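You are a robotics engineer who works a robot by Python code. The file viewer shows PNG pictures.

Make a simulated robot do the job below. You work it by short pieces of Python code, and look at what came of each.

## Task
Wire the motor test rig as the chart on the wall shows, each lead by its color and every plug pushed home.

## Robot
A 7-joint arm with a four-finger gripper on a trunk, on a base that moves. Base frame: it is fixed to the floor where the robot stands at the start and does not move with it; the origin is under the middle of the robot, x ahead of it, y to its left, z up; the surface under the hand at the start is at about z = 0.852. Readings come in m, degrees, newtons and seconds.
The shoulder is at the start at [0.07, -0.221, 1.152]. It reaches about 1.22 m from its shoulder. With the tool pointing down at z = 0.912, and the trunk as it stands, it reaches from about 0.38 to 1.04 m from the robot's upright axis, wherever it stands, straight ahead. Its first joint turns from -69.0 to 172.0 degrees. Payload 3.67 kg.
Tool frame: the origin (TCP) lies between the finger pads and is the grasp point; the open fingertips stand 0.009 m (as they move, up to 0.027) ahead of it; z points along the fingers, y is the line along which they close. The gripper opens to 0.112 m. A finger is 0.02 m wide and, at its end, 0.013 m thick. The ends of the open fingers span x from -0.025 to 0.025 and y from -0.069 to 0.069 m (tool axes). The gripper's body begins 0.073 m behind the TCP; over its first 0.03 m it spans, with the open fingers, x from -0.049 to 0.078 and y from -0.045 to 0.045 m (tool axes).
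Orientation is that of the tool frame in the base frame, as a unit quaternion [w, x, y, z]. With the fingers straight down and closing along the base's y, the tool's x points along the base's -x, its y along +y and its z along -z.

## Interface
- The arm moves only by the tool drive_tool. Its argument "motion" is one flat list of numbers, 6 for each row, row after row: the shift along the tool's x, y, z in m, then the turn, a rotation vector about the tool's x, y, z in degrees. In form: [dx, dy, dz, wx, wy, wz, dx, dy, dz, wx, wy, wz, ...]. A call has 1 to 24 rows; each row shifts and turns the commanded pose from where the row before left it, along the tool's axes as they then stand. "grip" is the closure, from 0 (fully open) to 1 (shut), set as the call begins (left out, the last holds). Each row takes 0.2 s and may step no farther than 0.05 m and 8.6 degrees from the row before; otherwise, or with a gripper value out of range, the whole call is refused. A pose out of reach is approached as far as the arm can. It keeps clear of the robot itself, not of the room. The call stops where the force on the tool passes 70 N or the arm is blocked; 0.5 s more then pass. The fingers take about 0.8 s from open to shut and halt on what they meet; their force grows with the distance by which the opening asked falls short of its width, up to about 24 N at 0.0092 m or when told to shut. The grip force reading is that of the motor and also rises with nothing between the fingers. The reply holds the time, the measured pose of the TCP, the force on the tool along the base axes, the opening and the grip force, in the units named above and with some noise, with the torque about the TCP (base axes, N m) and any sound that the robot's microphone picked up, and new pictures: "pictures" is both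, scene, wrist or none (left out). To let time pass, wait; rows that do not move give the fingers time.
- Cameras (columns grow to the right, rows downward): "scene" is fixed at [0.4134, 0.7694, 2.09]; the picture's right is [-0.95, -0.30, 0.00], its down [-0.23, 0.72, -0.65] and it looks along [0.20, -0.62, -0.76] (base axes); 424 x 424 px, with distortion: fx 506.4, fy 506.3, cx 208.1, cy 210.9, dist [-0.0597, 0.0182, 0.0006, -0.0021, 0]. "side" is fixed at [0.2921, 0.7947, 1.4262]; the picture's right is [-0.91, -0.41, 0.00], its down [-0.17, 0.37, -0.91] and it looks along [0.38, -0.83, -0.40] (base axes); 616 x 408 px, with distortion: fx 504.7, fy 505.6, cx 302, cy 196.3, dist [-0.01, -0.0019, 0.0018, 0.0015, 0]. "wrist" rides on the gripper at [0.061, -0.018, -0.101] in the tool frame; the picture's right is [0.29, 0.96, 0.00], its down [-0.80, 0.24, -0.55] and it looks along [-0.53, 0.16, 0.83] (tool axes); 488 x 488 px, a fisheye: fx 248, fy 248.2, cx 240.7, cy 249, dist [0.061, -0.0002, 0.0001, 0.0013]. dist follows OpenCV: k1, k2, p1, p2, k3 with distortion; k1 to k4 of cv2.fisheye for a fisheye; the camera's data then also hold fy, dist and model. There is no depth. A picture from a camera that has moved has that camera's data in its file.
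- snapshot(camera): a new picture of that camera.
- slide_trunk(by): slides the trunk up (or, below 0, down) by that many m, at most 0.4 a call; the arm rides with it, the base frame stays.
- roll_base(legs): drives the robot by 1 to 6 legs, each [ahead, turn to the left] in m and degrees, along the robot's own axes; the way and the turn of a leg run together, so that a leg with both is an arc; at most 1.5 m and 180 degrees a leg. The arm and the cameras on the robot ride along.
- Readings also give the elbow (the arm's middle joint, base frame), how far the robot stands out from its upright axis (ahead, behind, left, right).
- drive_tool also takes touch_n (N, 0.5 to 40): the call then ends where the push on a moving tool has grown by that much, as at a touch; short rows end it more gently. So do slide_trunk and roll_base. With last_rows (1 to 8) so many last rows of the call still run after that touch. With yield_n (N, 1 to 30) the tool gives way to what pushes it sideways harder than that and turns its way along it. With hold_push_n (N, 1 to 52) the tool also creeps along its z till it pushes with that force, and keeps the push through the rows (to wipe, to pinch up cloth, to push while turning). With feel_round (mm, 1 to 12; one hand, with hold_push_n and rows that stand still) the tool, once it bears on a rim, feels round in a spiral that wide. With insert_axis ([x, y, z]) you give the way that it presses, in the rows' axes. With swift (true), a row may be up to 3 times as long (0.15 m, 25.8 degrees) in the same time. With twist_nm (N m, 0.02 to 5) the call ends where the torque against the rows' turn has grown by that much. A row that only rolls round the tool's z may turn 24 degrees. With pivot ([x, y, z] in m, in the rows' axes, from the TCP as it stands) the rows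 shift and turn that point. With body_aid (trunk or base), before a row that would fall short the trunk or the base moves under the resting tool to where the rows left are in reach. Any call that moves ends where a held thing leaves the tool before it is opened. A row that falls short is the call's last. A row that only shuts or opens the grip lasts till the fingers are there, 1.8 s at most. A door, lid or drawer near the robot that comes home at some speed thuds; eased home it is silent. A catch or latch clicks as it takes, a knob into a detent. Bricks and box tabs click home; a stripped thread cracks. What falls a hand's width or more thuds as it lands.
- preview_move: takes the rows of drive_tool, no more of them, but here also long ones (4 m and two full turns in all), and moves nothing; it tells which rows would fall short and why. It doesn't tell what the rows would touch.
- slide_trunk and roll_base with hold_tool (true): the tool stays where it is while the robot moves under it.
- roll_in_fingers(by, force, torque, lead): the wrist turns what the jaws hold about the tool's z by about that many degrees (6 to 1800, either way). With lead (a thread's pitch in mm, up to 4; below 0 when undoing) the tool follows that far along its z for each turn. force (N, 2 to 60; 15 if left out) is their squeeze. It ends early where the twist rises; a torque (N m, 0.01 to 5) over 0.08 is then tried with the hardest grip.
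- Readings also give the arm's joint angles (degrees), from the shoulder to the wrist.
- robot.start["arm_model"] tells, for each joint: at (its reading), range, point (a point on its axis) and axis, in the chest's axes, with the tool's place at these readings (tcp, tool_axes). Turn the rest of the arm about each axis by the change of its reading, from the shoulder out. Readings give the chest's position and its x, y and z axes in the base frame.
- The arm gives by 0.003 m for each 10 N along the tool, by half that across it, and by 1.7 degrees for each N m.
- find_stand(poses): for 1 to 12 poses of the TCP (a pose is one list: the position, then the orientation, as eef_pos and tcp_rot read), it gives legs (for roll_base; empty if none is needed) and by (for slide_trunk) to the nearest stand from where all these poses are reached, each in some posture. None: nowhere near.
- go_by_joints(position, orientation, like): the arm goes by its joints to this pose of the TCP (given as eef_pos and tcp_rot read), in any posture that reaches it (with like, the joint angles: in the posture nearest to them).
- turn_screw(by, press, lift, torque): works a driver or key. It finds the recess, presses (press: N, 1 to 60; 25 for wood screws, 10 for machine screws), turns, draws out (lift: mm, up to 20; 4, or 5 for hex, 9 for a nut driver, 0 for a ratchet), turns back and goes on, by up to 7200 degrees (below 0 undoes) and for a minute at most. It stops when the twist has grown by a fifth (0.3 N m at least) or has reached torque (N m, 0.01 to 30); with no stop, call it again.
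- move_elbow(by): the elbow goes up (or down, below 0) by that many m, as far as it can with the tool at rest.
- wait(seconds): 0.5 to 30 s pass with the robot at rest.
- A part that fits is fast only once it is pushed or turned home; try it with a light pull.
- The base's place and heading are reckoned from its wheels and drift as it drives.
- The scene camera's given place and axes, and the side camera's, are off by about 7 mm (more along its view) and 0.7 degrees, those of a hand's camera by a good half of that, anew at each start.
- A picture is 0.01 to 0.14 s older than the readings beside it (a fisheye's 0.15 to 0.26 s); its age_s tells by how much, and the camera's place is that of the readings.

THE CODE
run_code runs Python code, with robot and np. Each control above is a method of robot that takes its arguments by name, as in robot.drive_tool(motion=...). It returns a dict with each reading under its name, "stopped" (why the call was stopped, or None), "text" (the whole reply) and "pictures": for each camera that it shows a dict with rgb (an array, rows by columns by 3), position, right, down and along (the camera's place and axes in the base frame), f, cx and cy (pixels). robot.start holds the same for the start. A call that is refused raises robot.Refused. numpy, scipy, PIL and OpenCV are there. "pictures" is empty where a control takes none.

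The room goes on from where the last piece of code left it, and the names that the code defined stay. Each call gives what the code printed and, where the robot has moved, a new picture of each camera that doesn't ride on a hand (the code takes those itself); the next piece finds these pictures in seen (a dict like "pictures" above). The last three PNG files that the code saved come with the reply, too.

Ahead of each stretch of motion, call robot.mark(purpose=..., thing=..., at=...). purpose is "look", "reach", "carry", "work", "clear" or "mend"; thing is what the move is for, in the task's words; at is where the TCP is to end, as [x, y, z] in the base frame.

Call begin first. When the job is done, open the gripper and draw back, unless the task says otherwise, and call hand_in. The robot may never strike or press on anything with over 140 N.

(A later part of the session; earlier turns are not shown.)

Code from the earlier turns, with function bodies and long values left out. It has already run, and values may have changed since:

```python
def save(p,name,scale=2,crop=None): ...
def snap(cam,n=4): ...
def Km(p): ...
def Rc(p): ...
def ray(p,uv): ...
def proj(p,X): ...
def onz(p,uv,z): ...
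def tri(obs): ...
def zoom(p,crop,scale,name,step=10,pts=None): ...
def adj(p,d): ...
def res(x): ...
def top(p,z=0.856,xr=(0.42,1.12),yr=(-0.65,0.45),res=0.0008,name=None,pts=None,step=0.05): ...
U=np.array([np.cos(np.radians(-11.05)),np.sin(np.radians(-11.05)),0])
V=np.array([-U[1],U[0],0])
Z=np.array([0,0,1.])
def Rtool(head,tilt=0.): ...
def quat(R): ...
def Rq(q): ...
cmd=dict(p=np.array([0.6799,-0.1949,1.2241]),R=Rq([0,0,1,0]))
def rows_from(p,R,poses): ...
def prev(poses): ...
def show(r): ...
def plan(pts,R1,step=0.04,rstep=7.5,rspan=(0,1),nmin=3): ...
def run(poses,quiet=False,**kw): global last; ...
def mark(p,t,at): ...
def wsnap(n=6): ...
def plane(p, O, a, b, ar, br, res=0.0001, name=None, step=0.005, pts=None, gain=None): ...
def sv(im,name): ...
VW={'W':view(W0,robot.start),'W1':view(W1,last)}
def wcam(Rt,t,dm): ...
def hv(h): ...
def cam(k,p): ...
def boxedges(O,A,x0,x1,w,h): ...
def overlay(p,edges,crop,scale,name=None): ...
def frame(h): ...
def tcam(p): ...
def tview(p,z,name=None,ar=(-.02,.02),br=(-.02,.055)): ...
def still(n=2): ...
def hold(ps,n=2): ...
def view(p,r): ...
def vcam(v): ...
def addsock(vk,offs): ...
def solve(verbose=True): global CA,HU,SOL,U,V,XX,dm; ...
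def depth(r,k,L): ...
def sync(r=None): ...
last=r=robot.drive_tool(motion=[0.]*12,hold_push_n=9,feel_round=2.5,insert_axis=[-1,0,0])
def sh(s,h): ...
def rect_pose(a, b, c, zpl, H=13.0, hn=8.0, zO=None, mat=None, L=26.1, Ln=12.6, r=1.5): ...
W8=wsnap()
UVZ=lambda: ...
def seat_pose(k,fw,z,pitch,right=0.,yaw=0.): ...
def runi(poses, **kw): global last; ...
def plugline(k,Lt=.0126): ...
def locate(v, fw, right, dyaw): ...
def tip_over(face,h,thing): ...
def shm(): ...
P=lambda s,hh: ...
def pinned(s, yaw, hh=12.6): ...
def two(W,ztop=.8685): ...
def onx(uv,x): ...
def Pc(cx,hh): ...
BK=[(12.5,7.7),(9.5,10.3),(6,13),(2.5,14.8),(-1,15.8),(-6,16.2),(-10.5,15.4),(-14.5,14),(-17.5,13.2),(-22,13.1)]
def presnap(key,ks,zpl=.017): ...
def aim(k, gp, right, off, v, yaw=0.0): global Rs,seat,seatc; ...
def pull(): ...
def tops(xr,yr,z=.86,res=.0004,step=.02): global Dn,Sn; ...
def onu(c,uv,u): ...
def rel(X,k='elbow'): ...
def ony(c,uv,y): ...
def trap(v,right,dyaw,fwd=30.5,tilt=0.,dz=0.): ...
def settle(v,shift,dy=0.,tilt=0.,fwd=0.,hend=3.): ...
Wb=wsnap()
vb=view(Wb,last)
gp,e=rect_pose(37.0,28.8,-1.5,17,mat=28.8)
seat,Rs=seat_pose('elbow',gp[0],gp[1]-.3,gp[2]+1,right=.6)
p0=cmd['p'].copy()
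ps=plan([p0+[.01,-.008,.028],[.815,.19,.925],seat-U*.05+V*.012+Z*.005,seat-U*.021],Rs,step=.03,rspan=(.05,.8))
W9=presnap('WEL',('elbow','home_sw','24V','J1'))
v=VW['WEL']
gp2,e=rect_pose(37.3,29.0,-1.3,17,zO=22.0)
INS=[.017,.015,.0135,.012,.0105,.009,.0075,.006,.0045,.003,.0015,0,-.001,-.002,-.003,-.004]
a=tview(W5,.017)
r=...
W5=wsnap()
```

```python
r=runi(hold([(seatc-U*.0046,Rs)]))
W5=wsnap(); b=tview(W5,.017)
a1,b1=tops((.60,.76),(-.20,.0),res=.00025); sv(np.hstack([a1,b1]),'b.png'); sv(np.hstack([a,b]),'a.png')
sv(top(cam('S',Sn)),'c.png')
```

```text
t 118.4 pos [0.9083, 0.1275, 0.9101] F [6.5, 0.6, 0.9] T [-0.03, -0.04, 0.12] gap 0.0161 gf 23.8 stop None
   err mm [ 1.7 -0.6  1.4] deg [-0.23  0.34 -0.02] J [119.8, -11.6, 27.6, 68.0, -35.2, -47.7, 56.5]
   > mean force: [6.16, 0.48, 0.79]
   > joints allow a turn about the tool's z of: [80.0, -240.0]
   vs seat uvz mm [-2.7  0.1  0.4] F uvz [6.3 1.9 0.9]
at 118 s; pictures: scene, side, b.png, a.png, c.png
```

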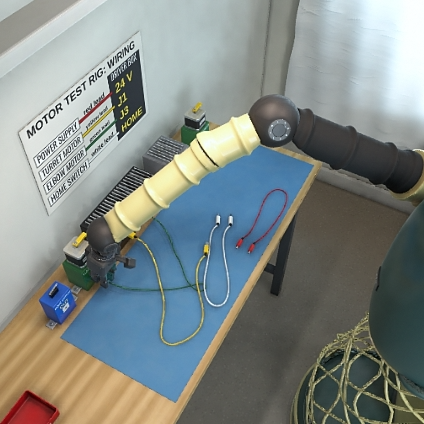

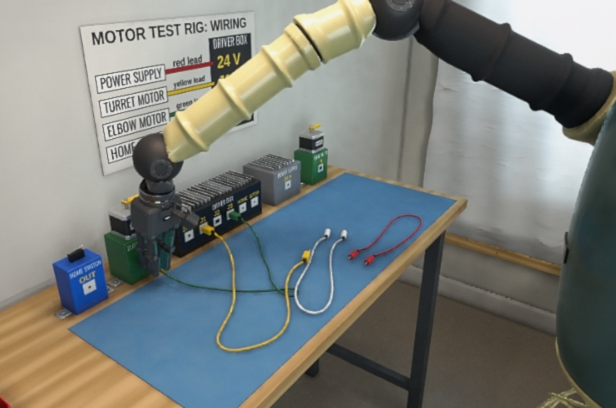

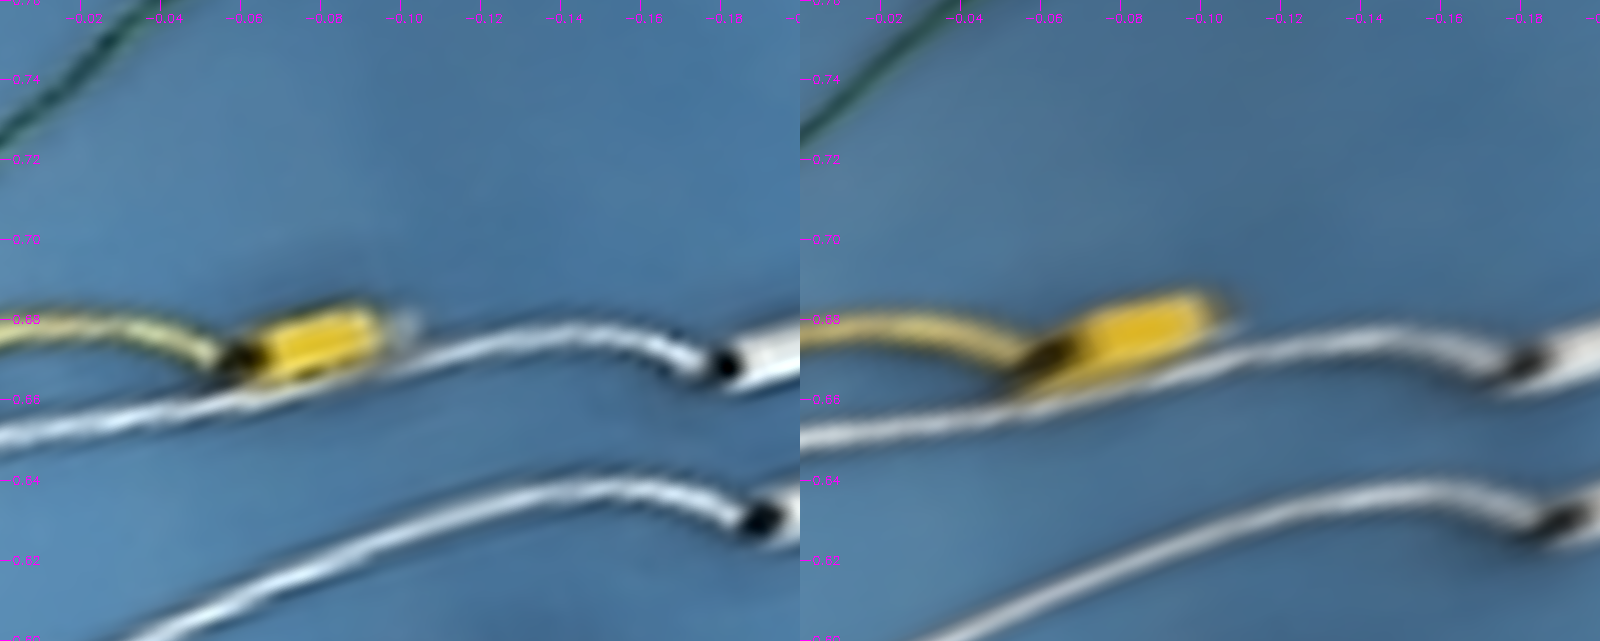

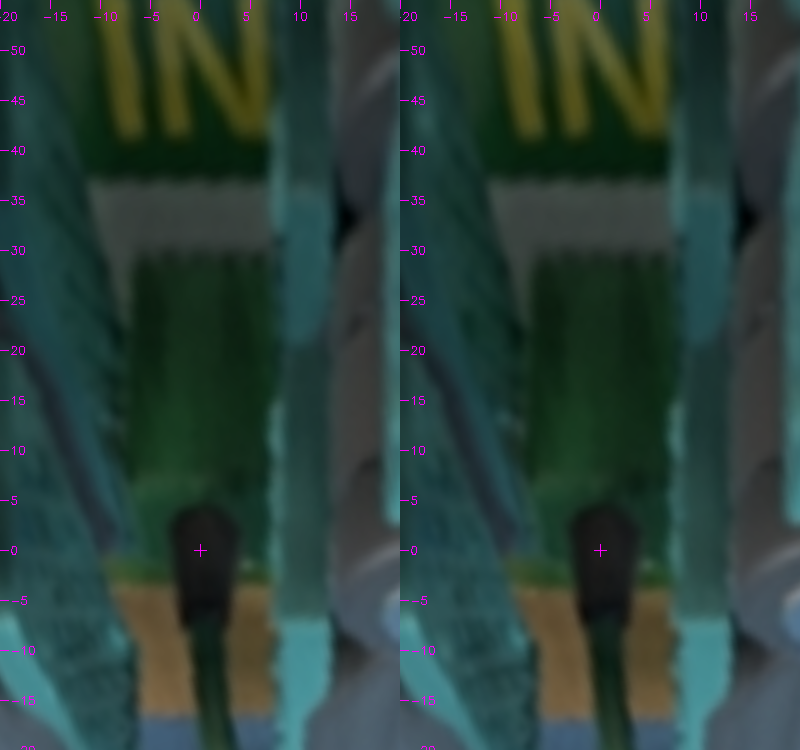

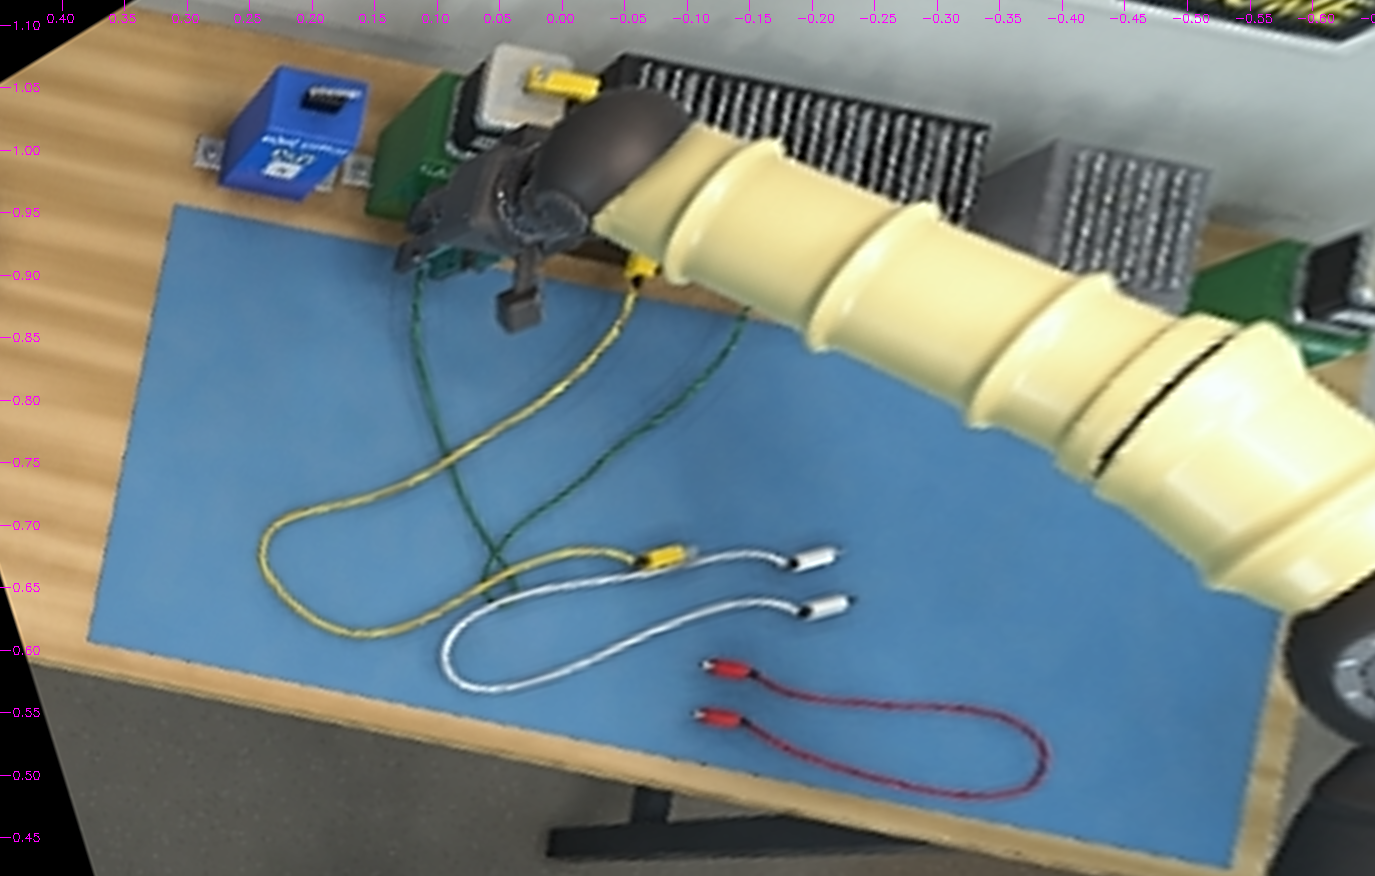

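```python
face,h=plugline('Y2'); f=hv(h); l=np.cross(Z,f); g=face-f*.030; g[2]=.910; print(face,h)
mark('clear','green plug in the elbow motor',cmd['p']+Z*.035-U*.012)
r=run([(seatc-U*.003,Rs)],grip=0.74,quiet=True)
mark('reach','yellow lead, second plug',g)
p0=cmd['p'].copy()
r=run(hold(plan([p0+Z*.033-U*.012,p0+Z*.052-U*.07-V*.02,g+Z*.04+l*.04,g],Rtool(h),rspan=(.15,.9))))
Wb=wsnap(); vb=view(Wb,last); sv(two(Wb),'a.png')
Dn=snap('side',10); zoom(Dn,(115,200,265,290),9,'b.png')
```

```text
[ 0.6756 -0.087   0.8616] -78.57316744333629
t 123.0 pos [0.6706, -0.0558, 0.9136] F [0.0, 0.4, -0.1] T [-0.01, 0.0, -0.01] gap 0.0293 gf 0.0 stop None
   err mm [0.9 1.8 3.6] deg [-0.02  0.16  0.09] J [141.2, -4.9, 15.6, 111.6, -11.9, -30.5, 104.0]
   > mean force: [-0.17, 0.15, -0.28]
   > joints allow a turn about the tool's z of: [50.0, -320.0]
at 123 s; pictures: scene, side, a.png, b.png
```

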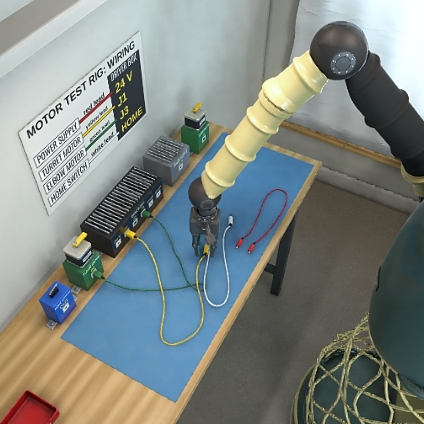

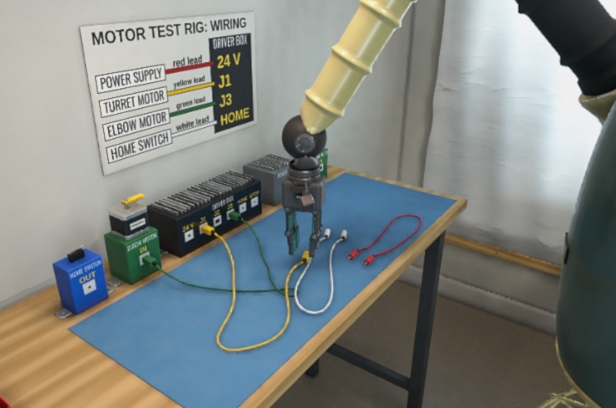

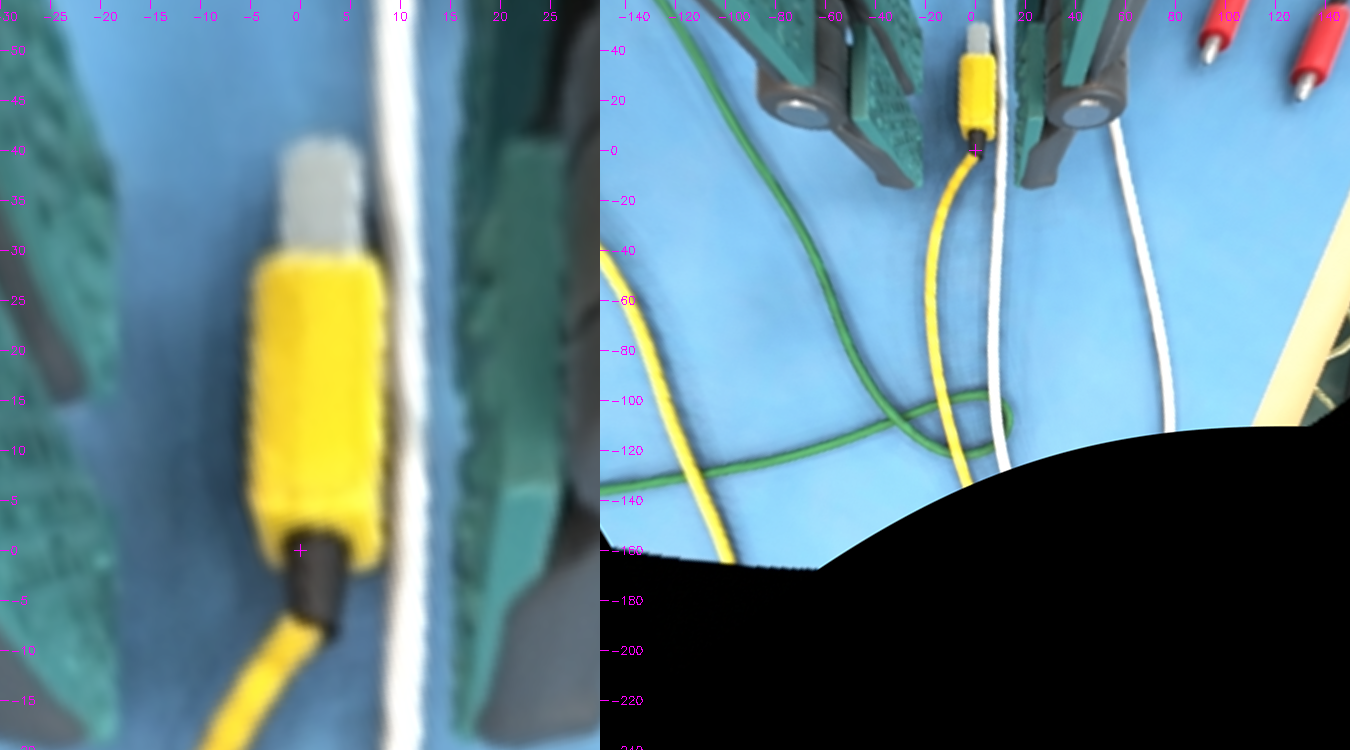

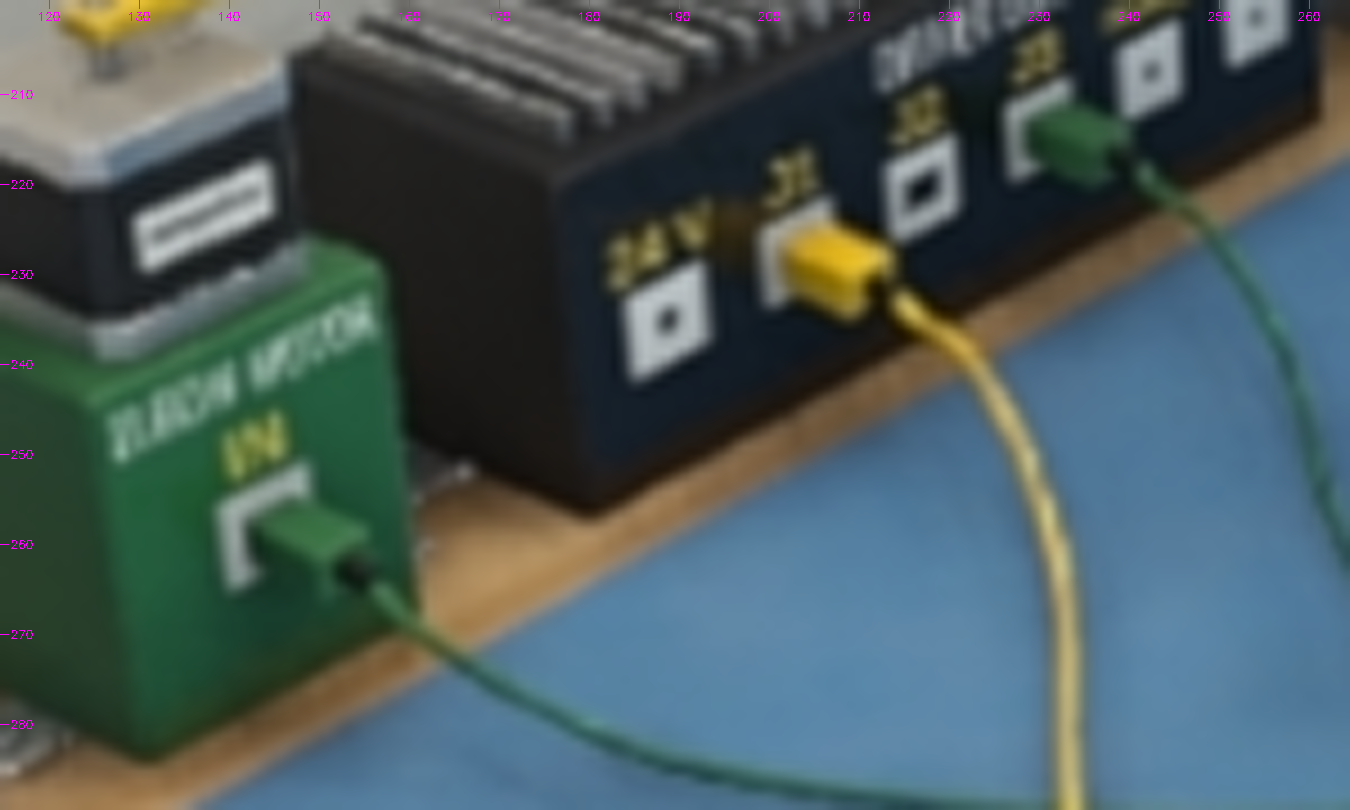

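```python
def rebase(k=.7): cmd['p']=cmd['p']+k*(np.array(last['eef_pos'])-cmd['p'])
rebase(.8)
face,h=locate(vb,30.4,1.8,-.8); f=hv(h); l=np.cross(Z,f); R=Rtool(h); o=face-f*.0305; o[2]=.8525+.0268; oc=o.copy(); GT=19.5
mark('reach','yellow lead, second plug',Pc(16,7.7))
r=run(plan([P(-22,28),Pc(16.5,17),Pc(16,7.7)],R,step=.014),grip=0.826); print(shm()); rebase(.6)
mark('work','yellow plug, roll it flat and trap it',Pc(-22,13.4))
r=run(hold([(Pc(*a),R) for a in BK[:-2]+[(-17.5,13.5),(-22.5,13.5)]])); print(shm())
Wb=wsnap(); vb=view(Wb,last); sv(two(Wb,.8655),'a.png')
```

```text
t 124.5 pos [0.6358, -0.062, 0.8866] F [0.4, -0.6, -0.5] T [0.0, 0.02, -0.05] gap 0.0192 gf 0.1 stop None
   err mm [-1.6  0.5 -0.4] deg [ 0.07  0.09 -0.18] J [141.0, -6.0, 14.9, 116.5, -11.5, -25.0, 105.4]
   > joints allow a turn about the tool's z of: [50.0, -320.0]
[ -0.8 -33.7   7.3]
t 127.0 pos [0.674, -0.0571, 0.8919] F [0.3, 1.2, 0.7] T [0.0, -0.04, 0.01] gap 0.0192 gf 0.2 stop None
   err mm [-1.2 -1.8 -0.9] deg [ 0.07  0.09 -0.18] J [139.1, -5.5, 15.0, 110.9, -11.9, -28.9, 104.9]
   > mean force: [-0.31, -0.04, 1.05]
   > joints allow a turn about the tool's z of: [50.0, -320.0]
[ 1.5  4.7 12.6]
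at 127 s; pictures: scene, side, a.png
```

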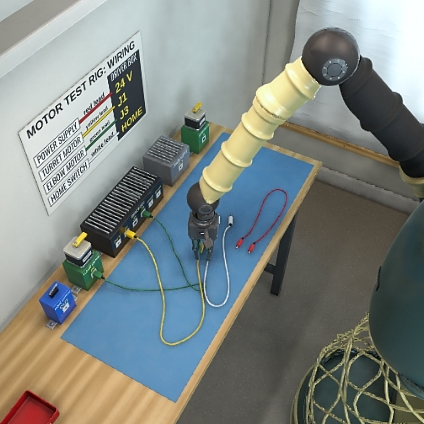

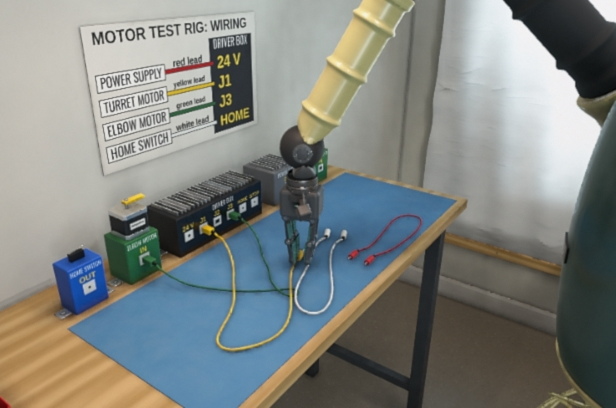

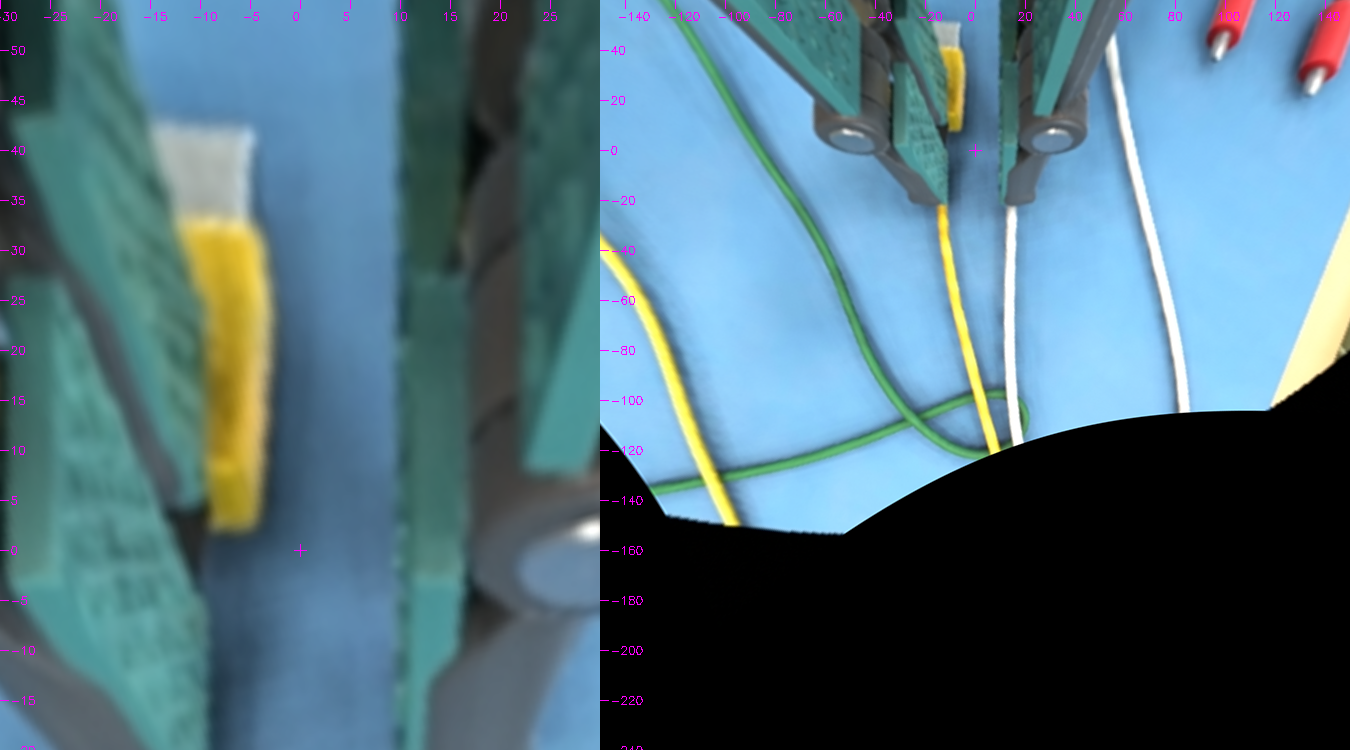

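```python
ps=trap(vb,-13.2,-3,fwd=32.5,dz=.2)[:5]
r=run(ps,touch_n=12); 
if not r['stopped']:
    rebase(1.0)
    v=dict(R=Rq(r['tcp_rot']),t=np.array(r['eef_pos']))
    r=run(hold(settle(v,4.5,tilt=2,hend=2.8)),touch_n=9,grip=0.80)
Wb=wsnap(); vb=view(Wb,last); sv(two(Wb,.8655),'a.png')
```

```text
t 128.6 pos [0.6844, -0.0572, 0.8915] F [0.1, -0.8, 0.2] T [0.01, 0.04, -0.03] gap 0.0192 gf 0.0 stop None
   err mm [-0.2 -1.1  1.9] deg [-0.2   0.32  0.07] J [142.1, -10.5, 12.0, 117.5, -10.5, -8.9, 108.7]
   > joints allow a turn about the tool's z of: [60.0, -340.0]
heading -82.41387130592076 lean 14.652661603361858 tilt 0.1576936898794209 tip h 10.687352065453904
t 129.9 pos [0.6963, -0.0541, 0.8816] F [-0.3, 0.5, -0.5] T [0.02, 0.0, -0.02] gap 0.0221 gf 0.0 stop None
   err mm [-1.1  0.5 -0.9] deg [-0.21  0.2  -0.21] J [137.0, -8.1, 13.6, 107.2, -11.2, -30.3, 107.8]
   > mean force: [-0.1, -0.15, 0.06]
   > joints allow a turn about the tool's z of: [40.0, -320.0]
at 130 s; pictures: scene, side, a.png
```

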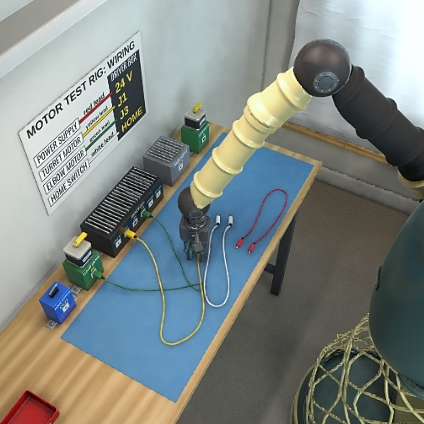

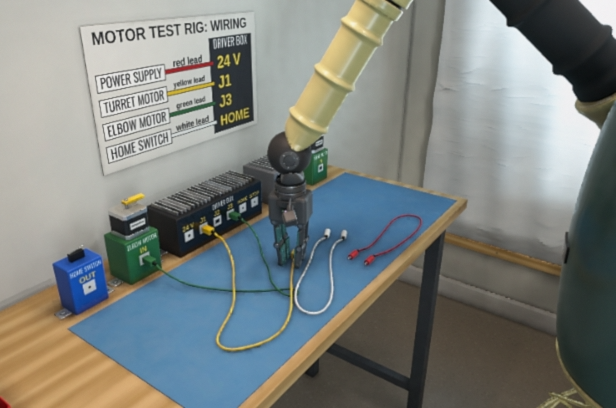

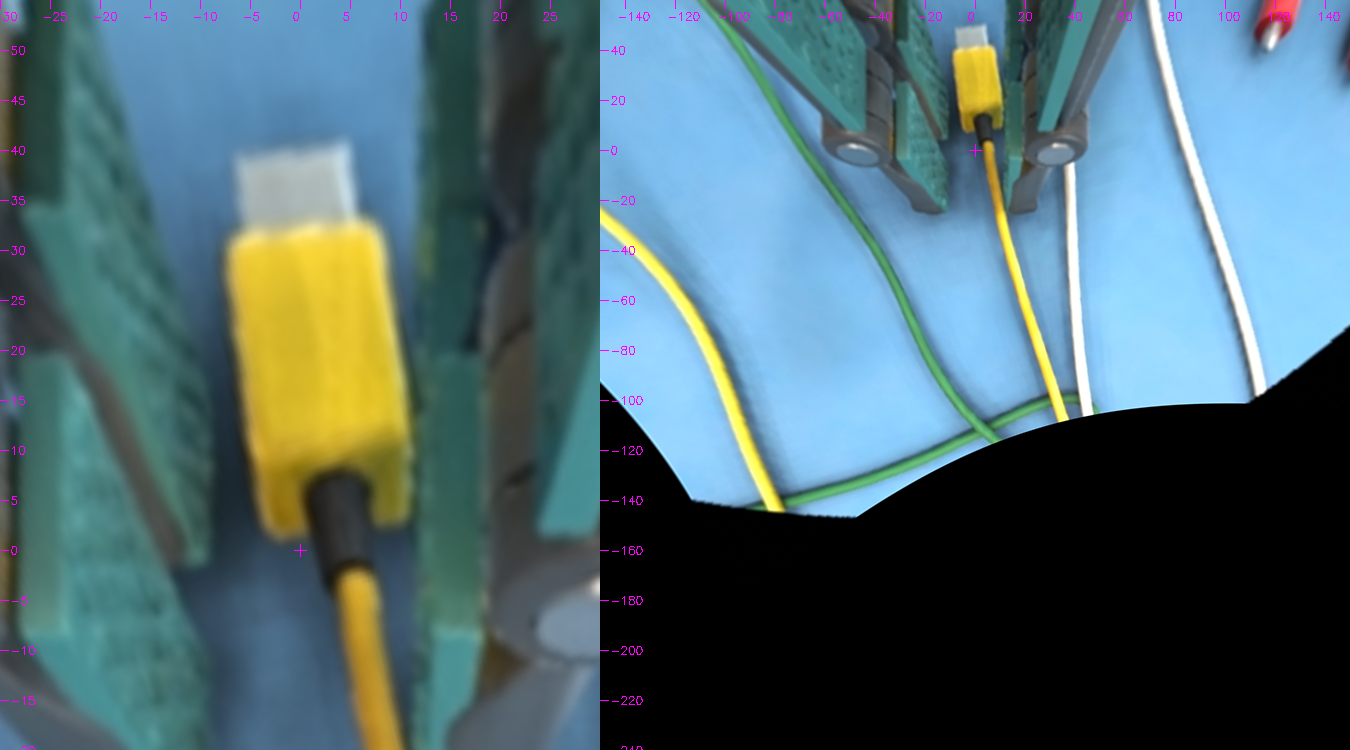

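```python
mark('reach','yellow plug, now flat',cmd['p'])
r=run(still(1),grip=1.0,quiet=True); r=run(still(2))
Wb=wsnap(); vb=view(Wb,last); sv(np.hstack([tview(Wb,.017,ar=(-.03,.03)),tview(W8,.017,ar=(-.03,.03))]),'a.png')
print(np.degrees(np.arcsin(-vb['R'][2,0])))
```

```text
t 131.1 pos [0.6966, -0.0545, 0.8811] F [0.2, 0.4, -0.6] T [0.03, 0.02, -0.01] gap 0.0165 gf 24.2 stop None
   err mm [-0.8  0.1 -1.4] deg [-0.21  0.2  -0.21] J [137.0, -8.1, 13.6, 107.2, -11.2, -30.2, 107.7]
   > mean force: [-0.24, 0.08, -0.03]
   > joints allow a turn about the tool's z of: [40.0, -320.0]
2.2372184485188704
at 131 s; pictures: scene, side, a.png
```

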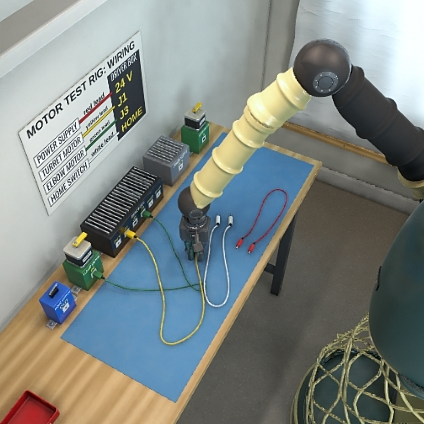

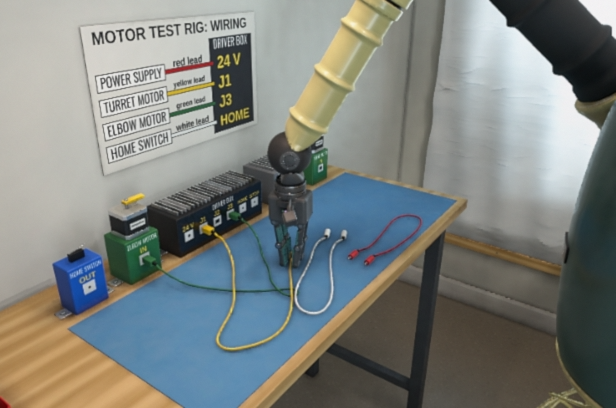

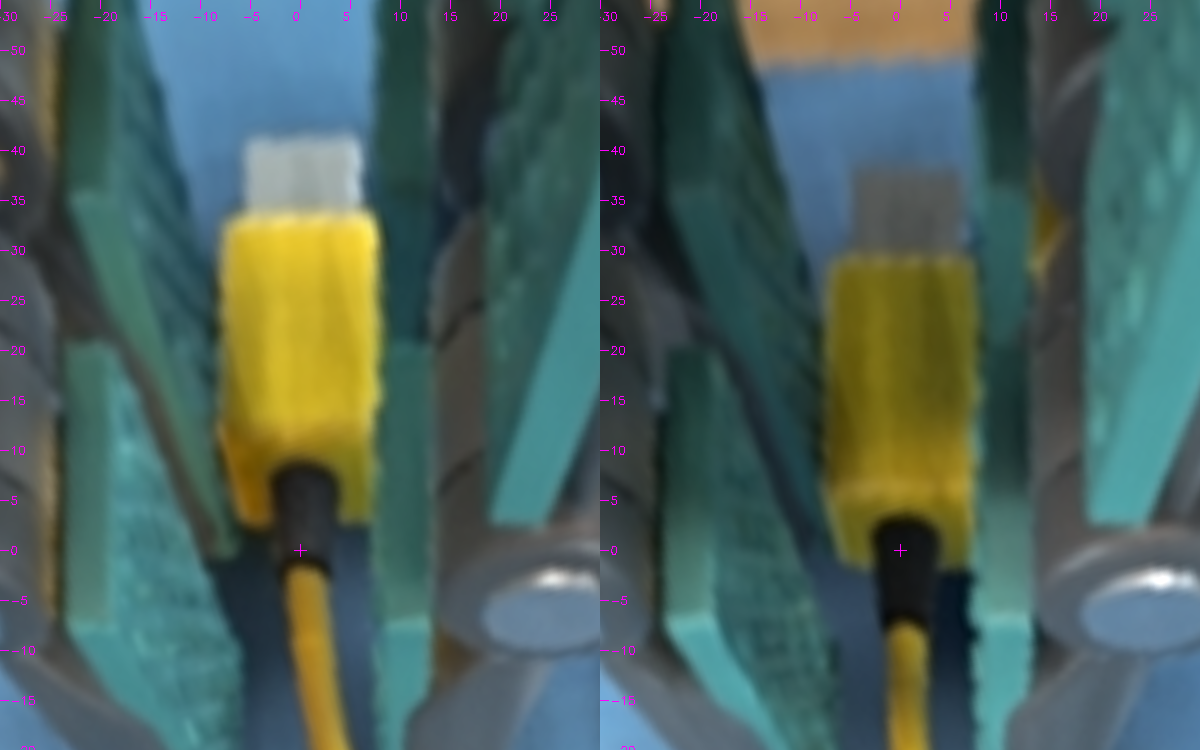

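```python
gp,e=rect_pose(41.2,33.4,2.8,17,mat=29.9); print(gp,e); rebase(.5)
seat,Rs=seat_pose('turret',gp[0],gp[1]-.3,gp[2]+1,right=.3)
mark('carry','yellow lead into the turret motor',seat)
p0=cmd['p'].copy()
ps=plan([p0+[.012,-.012,.028],[.76,-.20,.935],[.76,-.36,.93],seat-U*.048+V*.025+Z*.006,seat-U*.021],Rs,step=.036,rspan=(.25,.93))
print(len(ps),robot.preview_move(motion=rows_from(cmd['p'],cmd['R'],ps[:24]))['text'])
r=run(hold(ps))
W9=presnap('WTU',('turret','psu'))
save(W9,'b.png',2)
```

```text
[ 33.05  23.39 -12.26] [-0.06  0.21 -0.15  0.05]
18 every row is in reach
t 135.4 pos [0.76, -0.4965, 0.9113] F [0.6, -1.0, -0.4] T [0.01, -0.01, 0.03] gap 0.016 gf 23.9 stop None
   err mm [-1.  -0.7  0.2] deg [-0.46  0.11 -0.37] J [140.6, 36.7, 2.5, 99.8, -52.2, -34.9, 29.1]
   > mean force: [0.27, 0.11, -0.16]
   > joints allow a turn about the tool's z of: [230.0, -210.0]
at 135 s; pictures: scene, side, a.png, b.png
```

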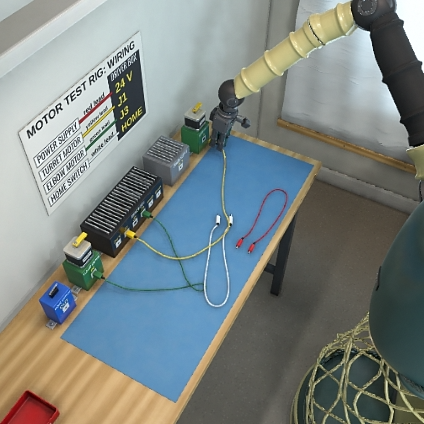

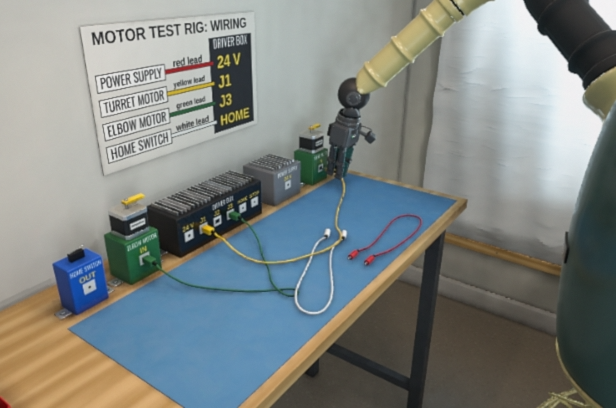

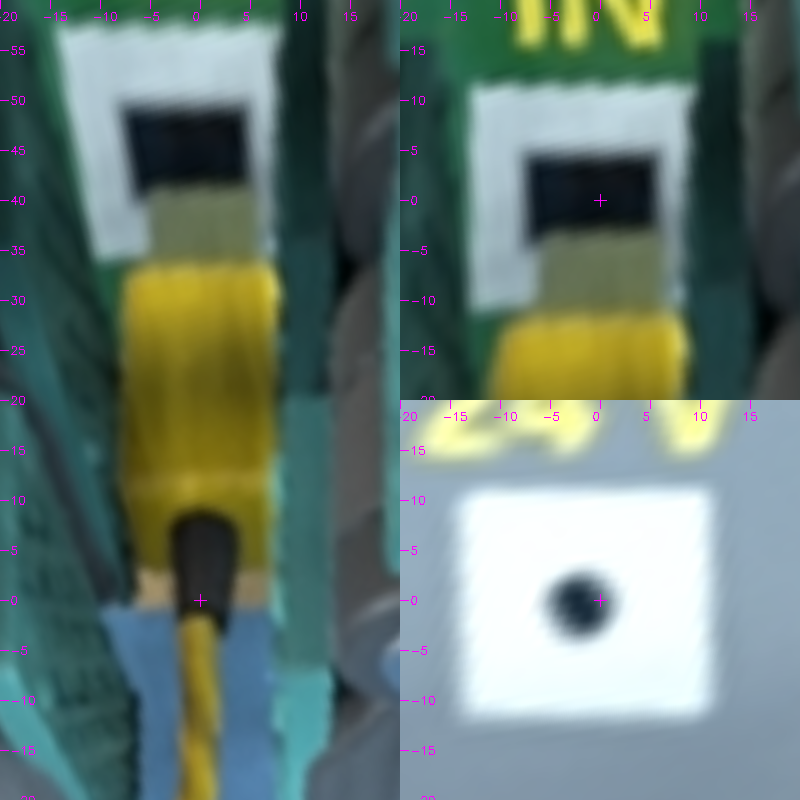

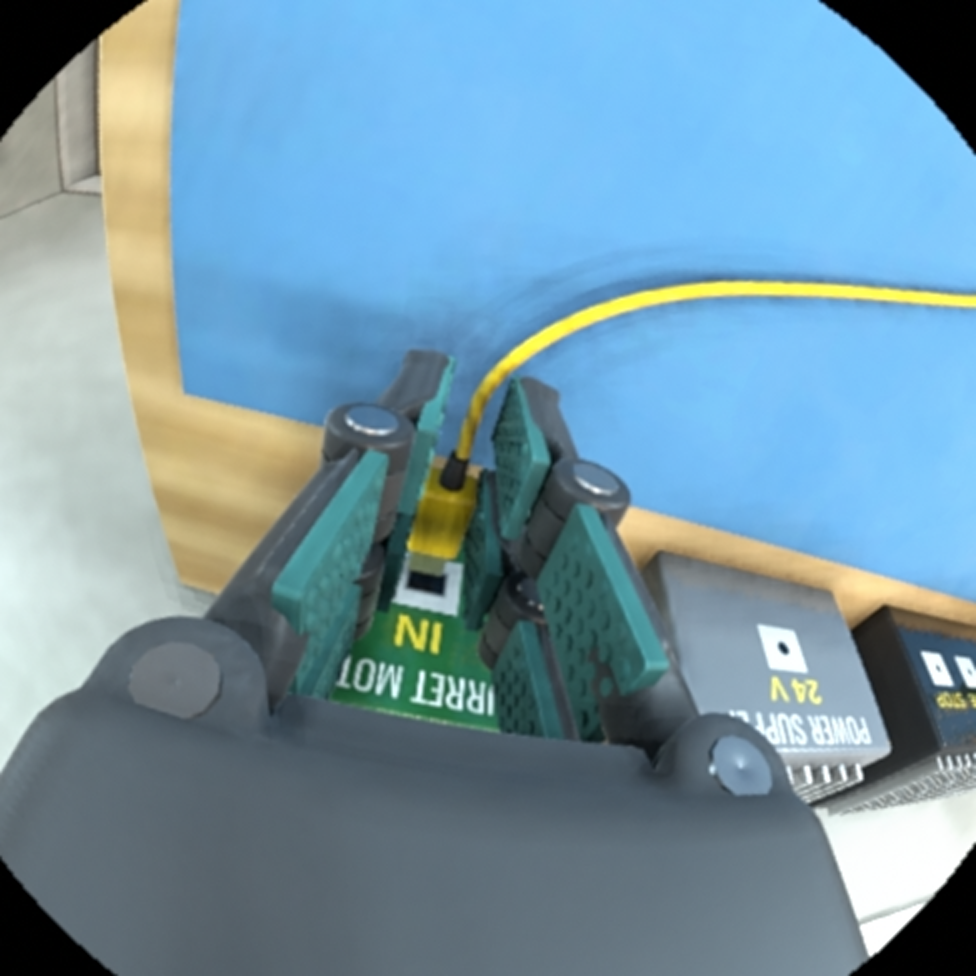

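```python
v=VW['WTU']; gp2,e=rect_pose(41.4,33.5,3.0,17,zO=23.2); print(gp2,e)
aim('turret',gp2,.3,(-.8,.1),v)
mark('work','yellow plug into the turret motor',seat)
def insert(limit=18,seq=INS,pulln=4.):
    r=runi([(seatc-U*d,Rs) for d in seq],touch_n=limit)
    a=tview(wsnap(),.017); ims=[a]
    if 'heard' in r['text']:
        F=-np.array(r['ft_force'])@U; back=(max(F,0)+pulln)/3.3/1000+.0006; p0=cmd['p'].copy()
        r=runi(hold([(p0-U*back*k,Rs) for k in(.45,.8,1)]))
        ims.append(tview(wsnap(),.017))
    sv(np.hstack(ims+[zoom(wsnap(),(150,190,300,340),5,None)]),'a.png'); return r
r=insert()
```

```text
[ 33.14  23.28 -12.36] [-0.11  0.29 -0.19  0.06]
track err uvz [-0.8 -1.3  0.2]
t 138.8 pos [0.7793, -0.4983, 0.9107] F [-17.3, 4.9, 2.1] T [0.1, 0.29, 0.02] gap 0.016 gf 24.0 stop None
   err mm [-6.7  0.7  0.2] deg [-0.08  0.95 -0.01] J [138.4, 37.2, 4.8, 96.6, -51.8, -36.3, 27.7]
   > joints allow a turn about the tool's z of: [230.0, -210.0]
   > heard: snap
   vs seat uvz mm [-2.1  0.3  0.1] F uvz [-17.9   1.4   2.1]
t 139.9 pos [0.7791, -0.4982, 0.9102] F [-1.1, -1.7, 1.4] T [0.01, 0.1, -0.08] gap 0.016 gf 24.1 stop None
   err mm [ 0.2 -0.6 -0.3] deg [-0.25  0.28 -0.13] J [138.9, 36.9, 4.2, 97.3, -52.2, -35.3, 28.3]
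   > mean force: [-0.41, -1.02, 0.81]
   > joints allow a turn about the tool's z of: [230.0, -210.0]
   vs seat uvz mm [-2.4  0.3 -0.4] F uvz [-0.7 -1.9  1.4]
at 140 s; pictures: scene, side, a.png
```

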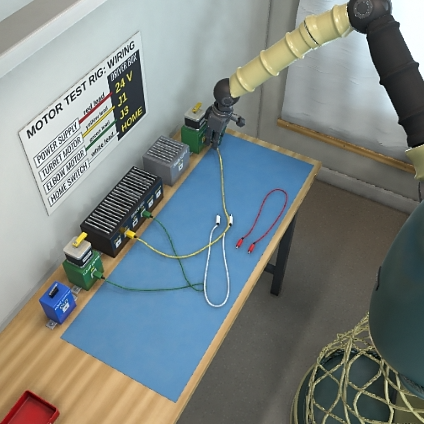

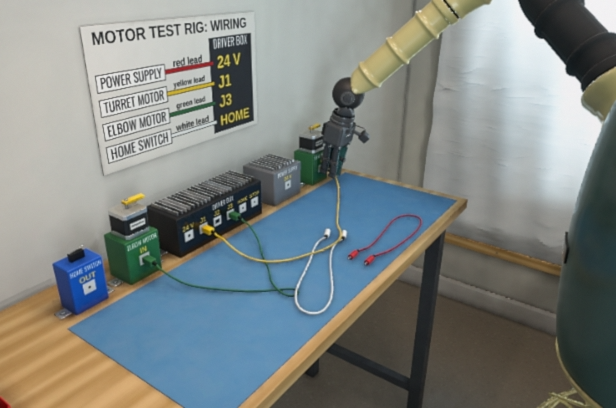

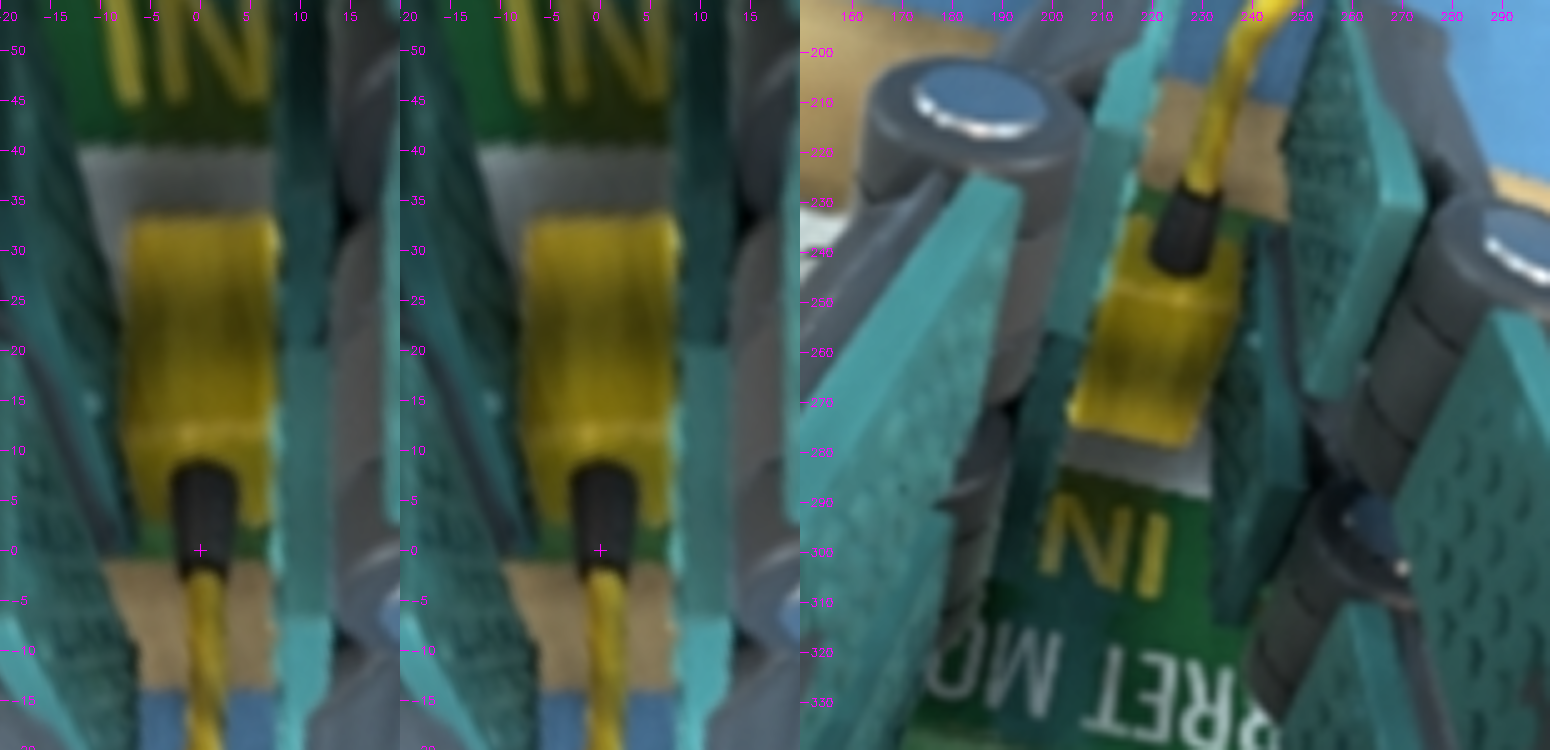

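```python
r=runi(hold([(cmd['p']-U*.0013,Rs)]))
a1,b1=tops((.56,.76),(-.30,-.08),res=.0003,z=.858); sv(np.hstack([a1,b1]),'b.png')
sv(top(cam('S',Sn)),'c.png'); zoom(Dn,(290,200,370,280),13,'a.png',step=5)
```

```text
t 140.6 pos [0.7801, -0.4987, 0.9102] F [4.1, -3.0, 1.5] T [0.01, -0.06, -0.08] gap 0.016 gf 23.8 stop None
   err mm [ 2.5 -1.4 -0.3] deg [-0.25  0.15 -0.25] J [139.0, 36.7, 4.0, 97.5, -52.4, -34.7, 28.8]
   > mean force: [4.15, -2.6, 1.22]
   > joints allow a turn about the tool's z of: [230.0, -210.0]
   vs seat uvz mm [-1.3  0.  -0.4] F uvz [ 4.6 -2.1  1.5]
at 141 s; pictures: scene, side, b.png, c.png, a.png
```

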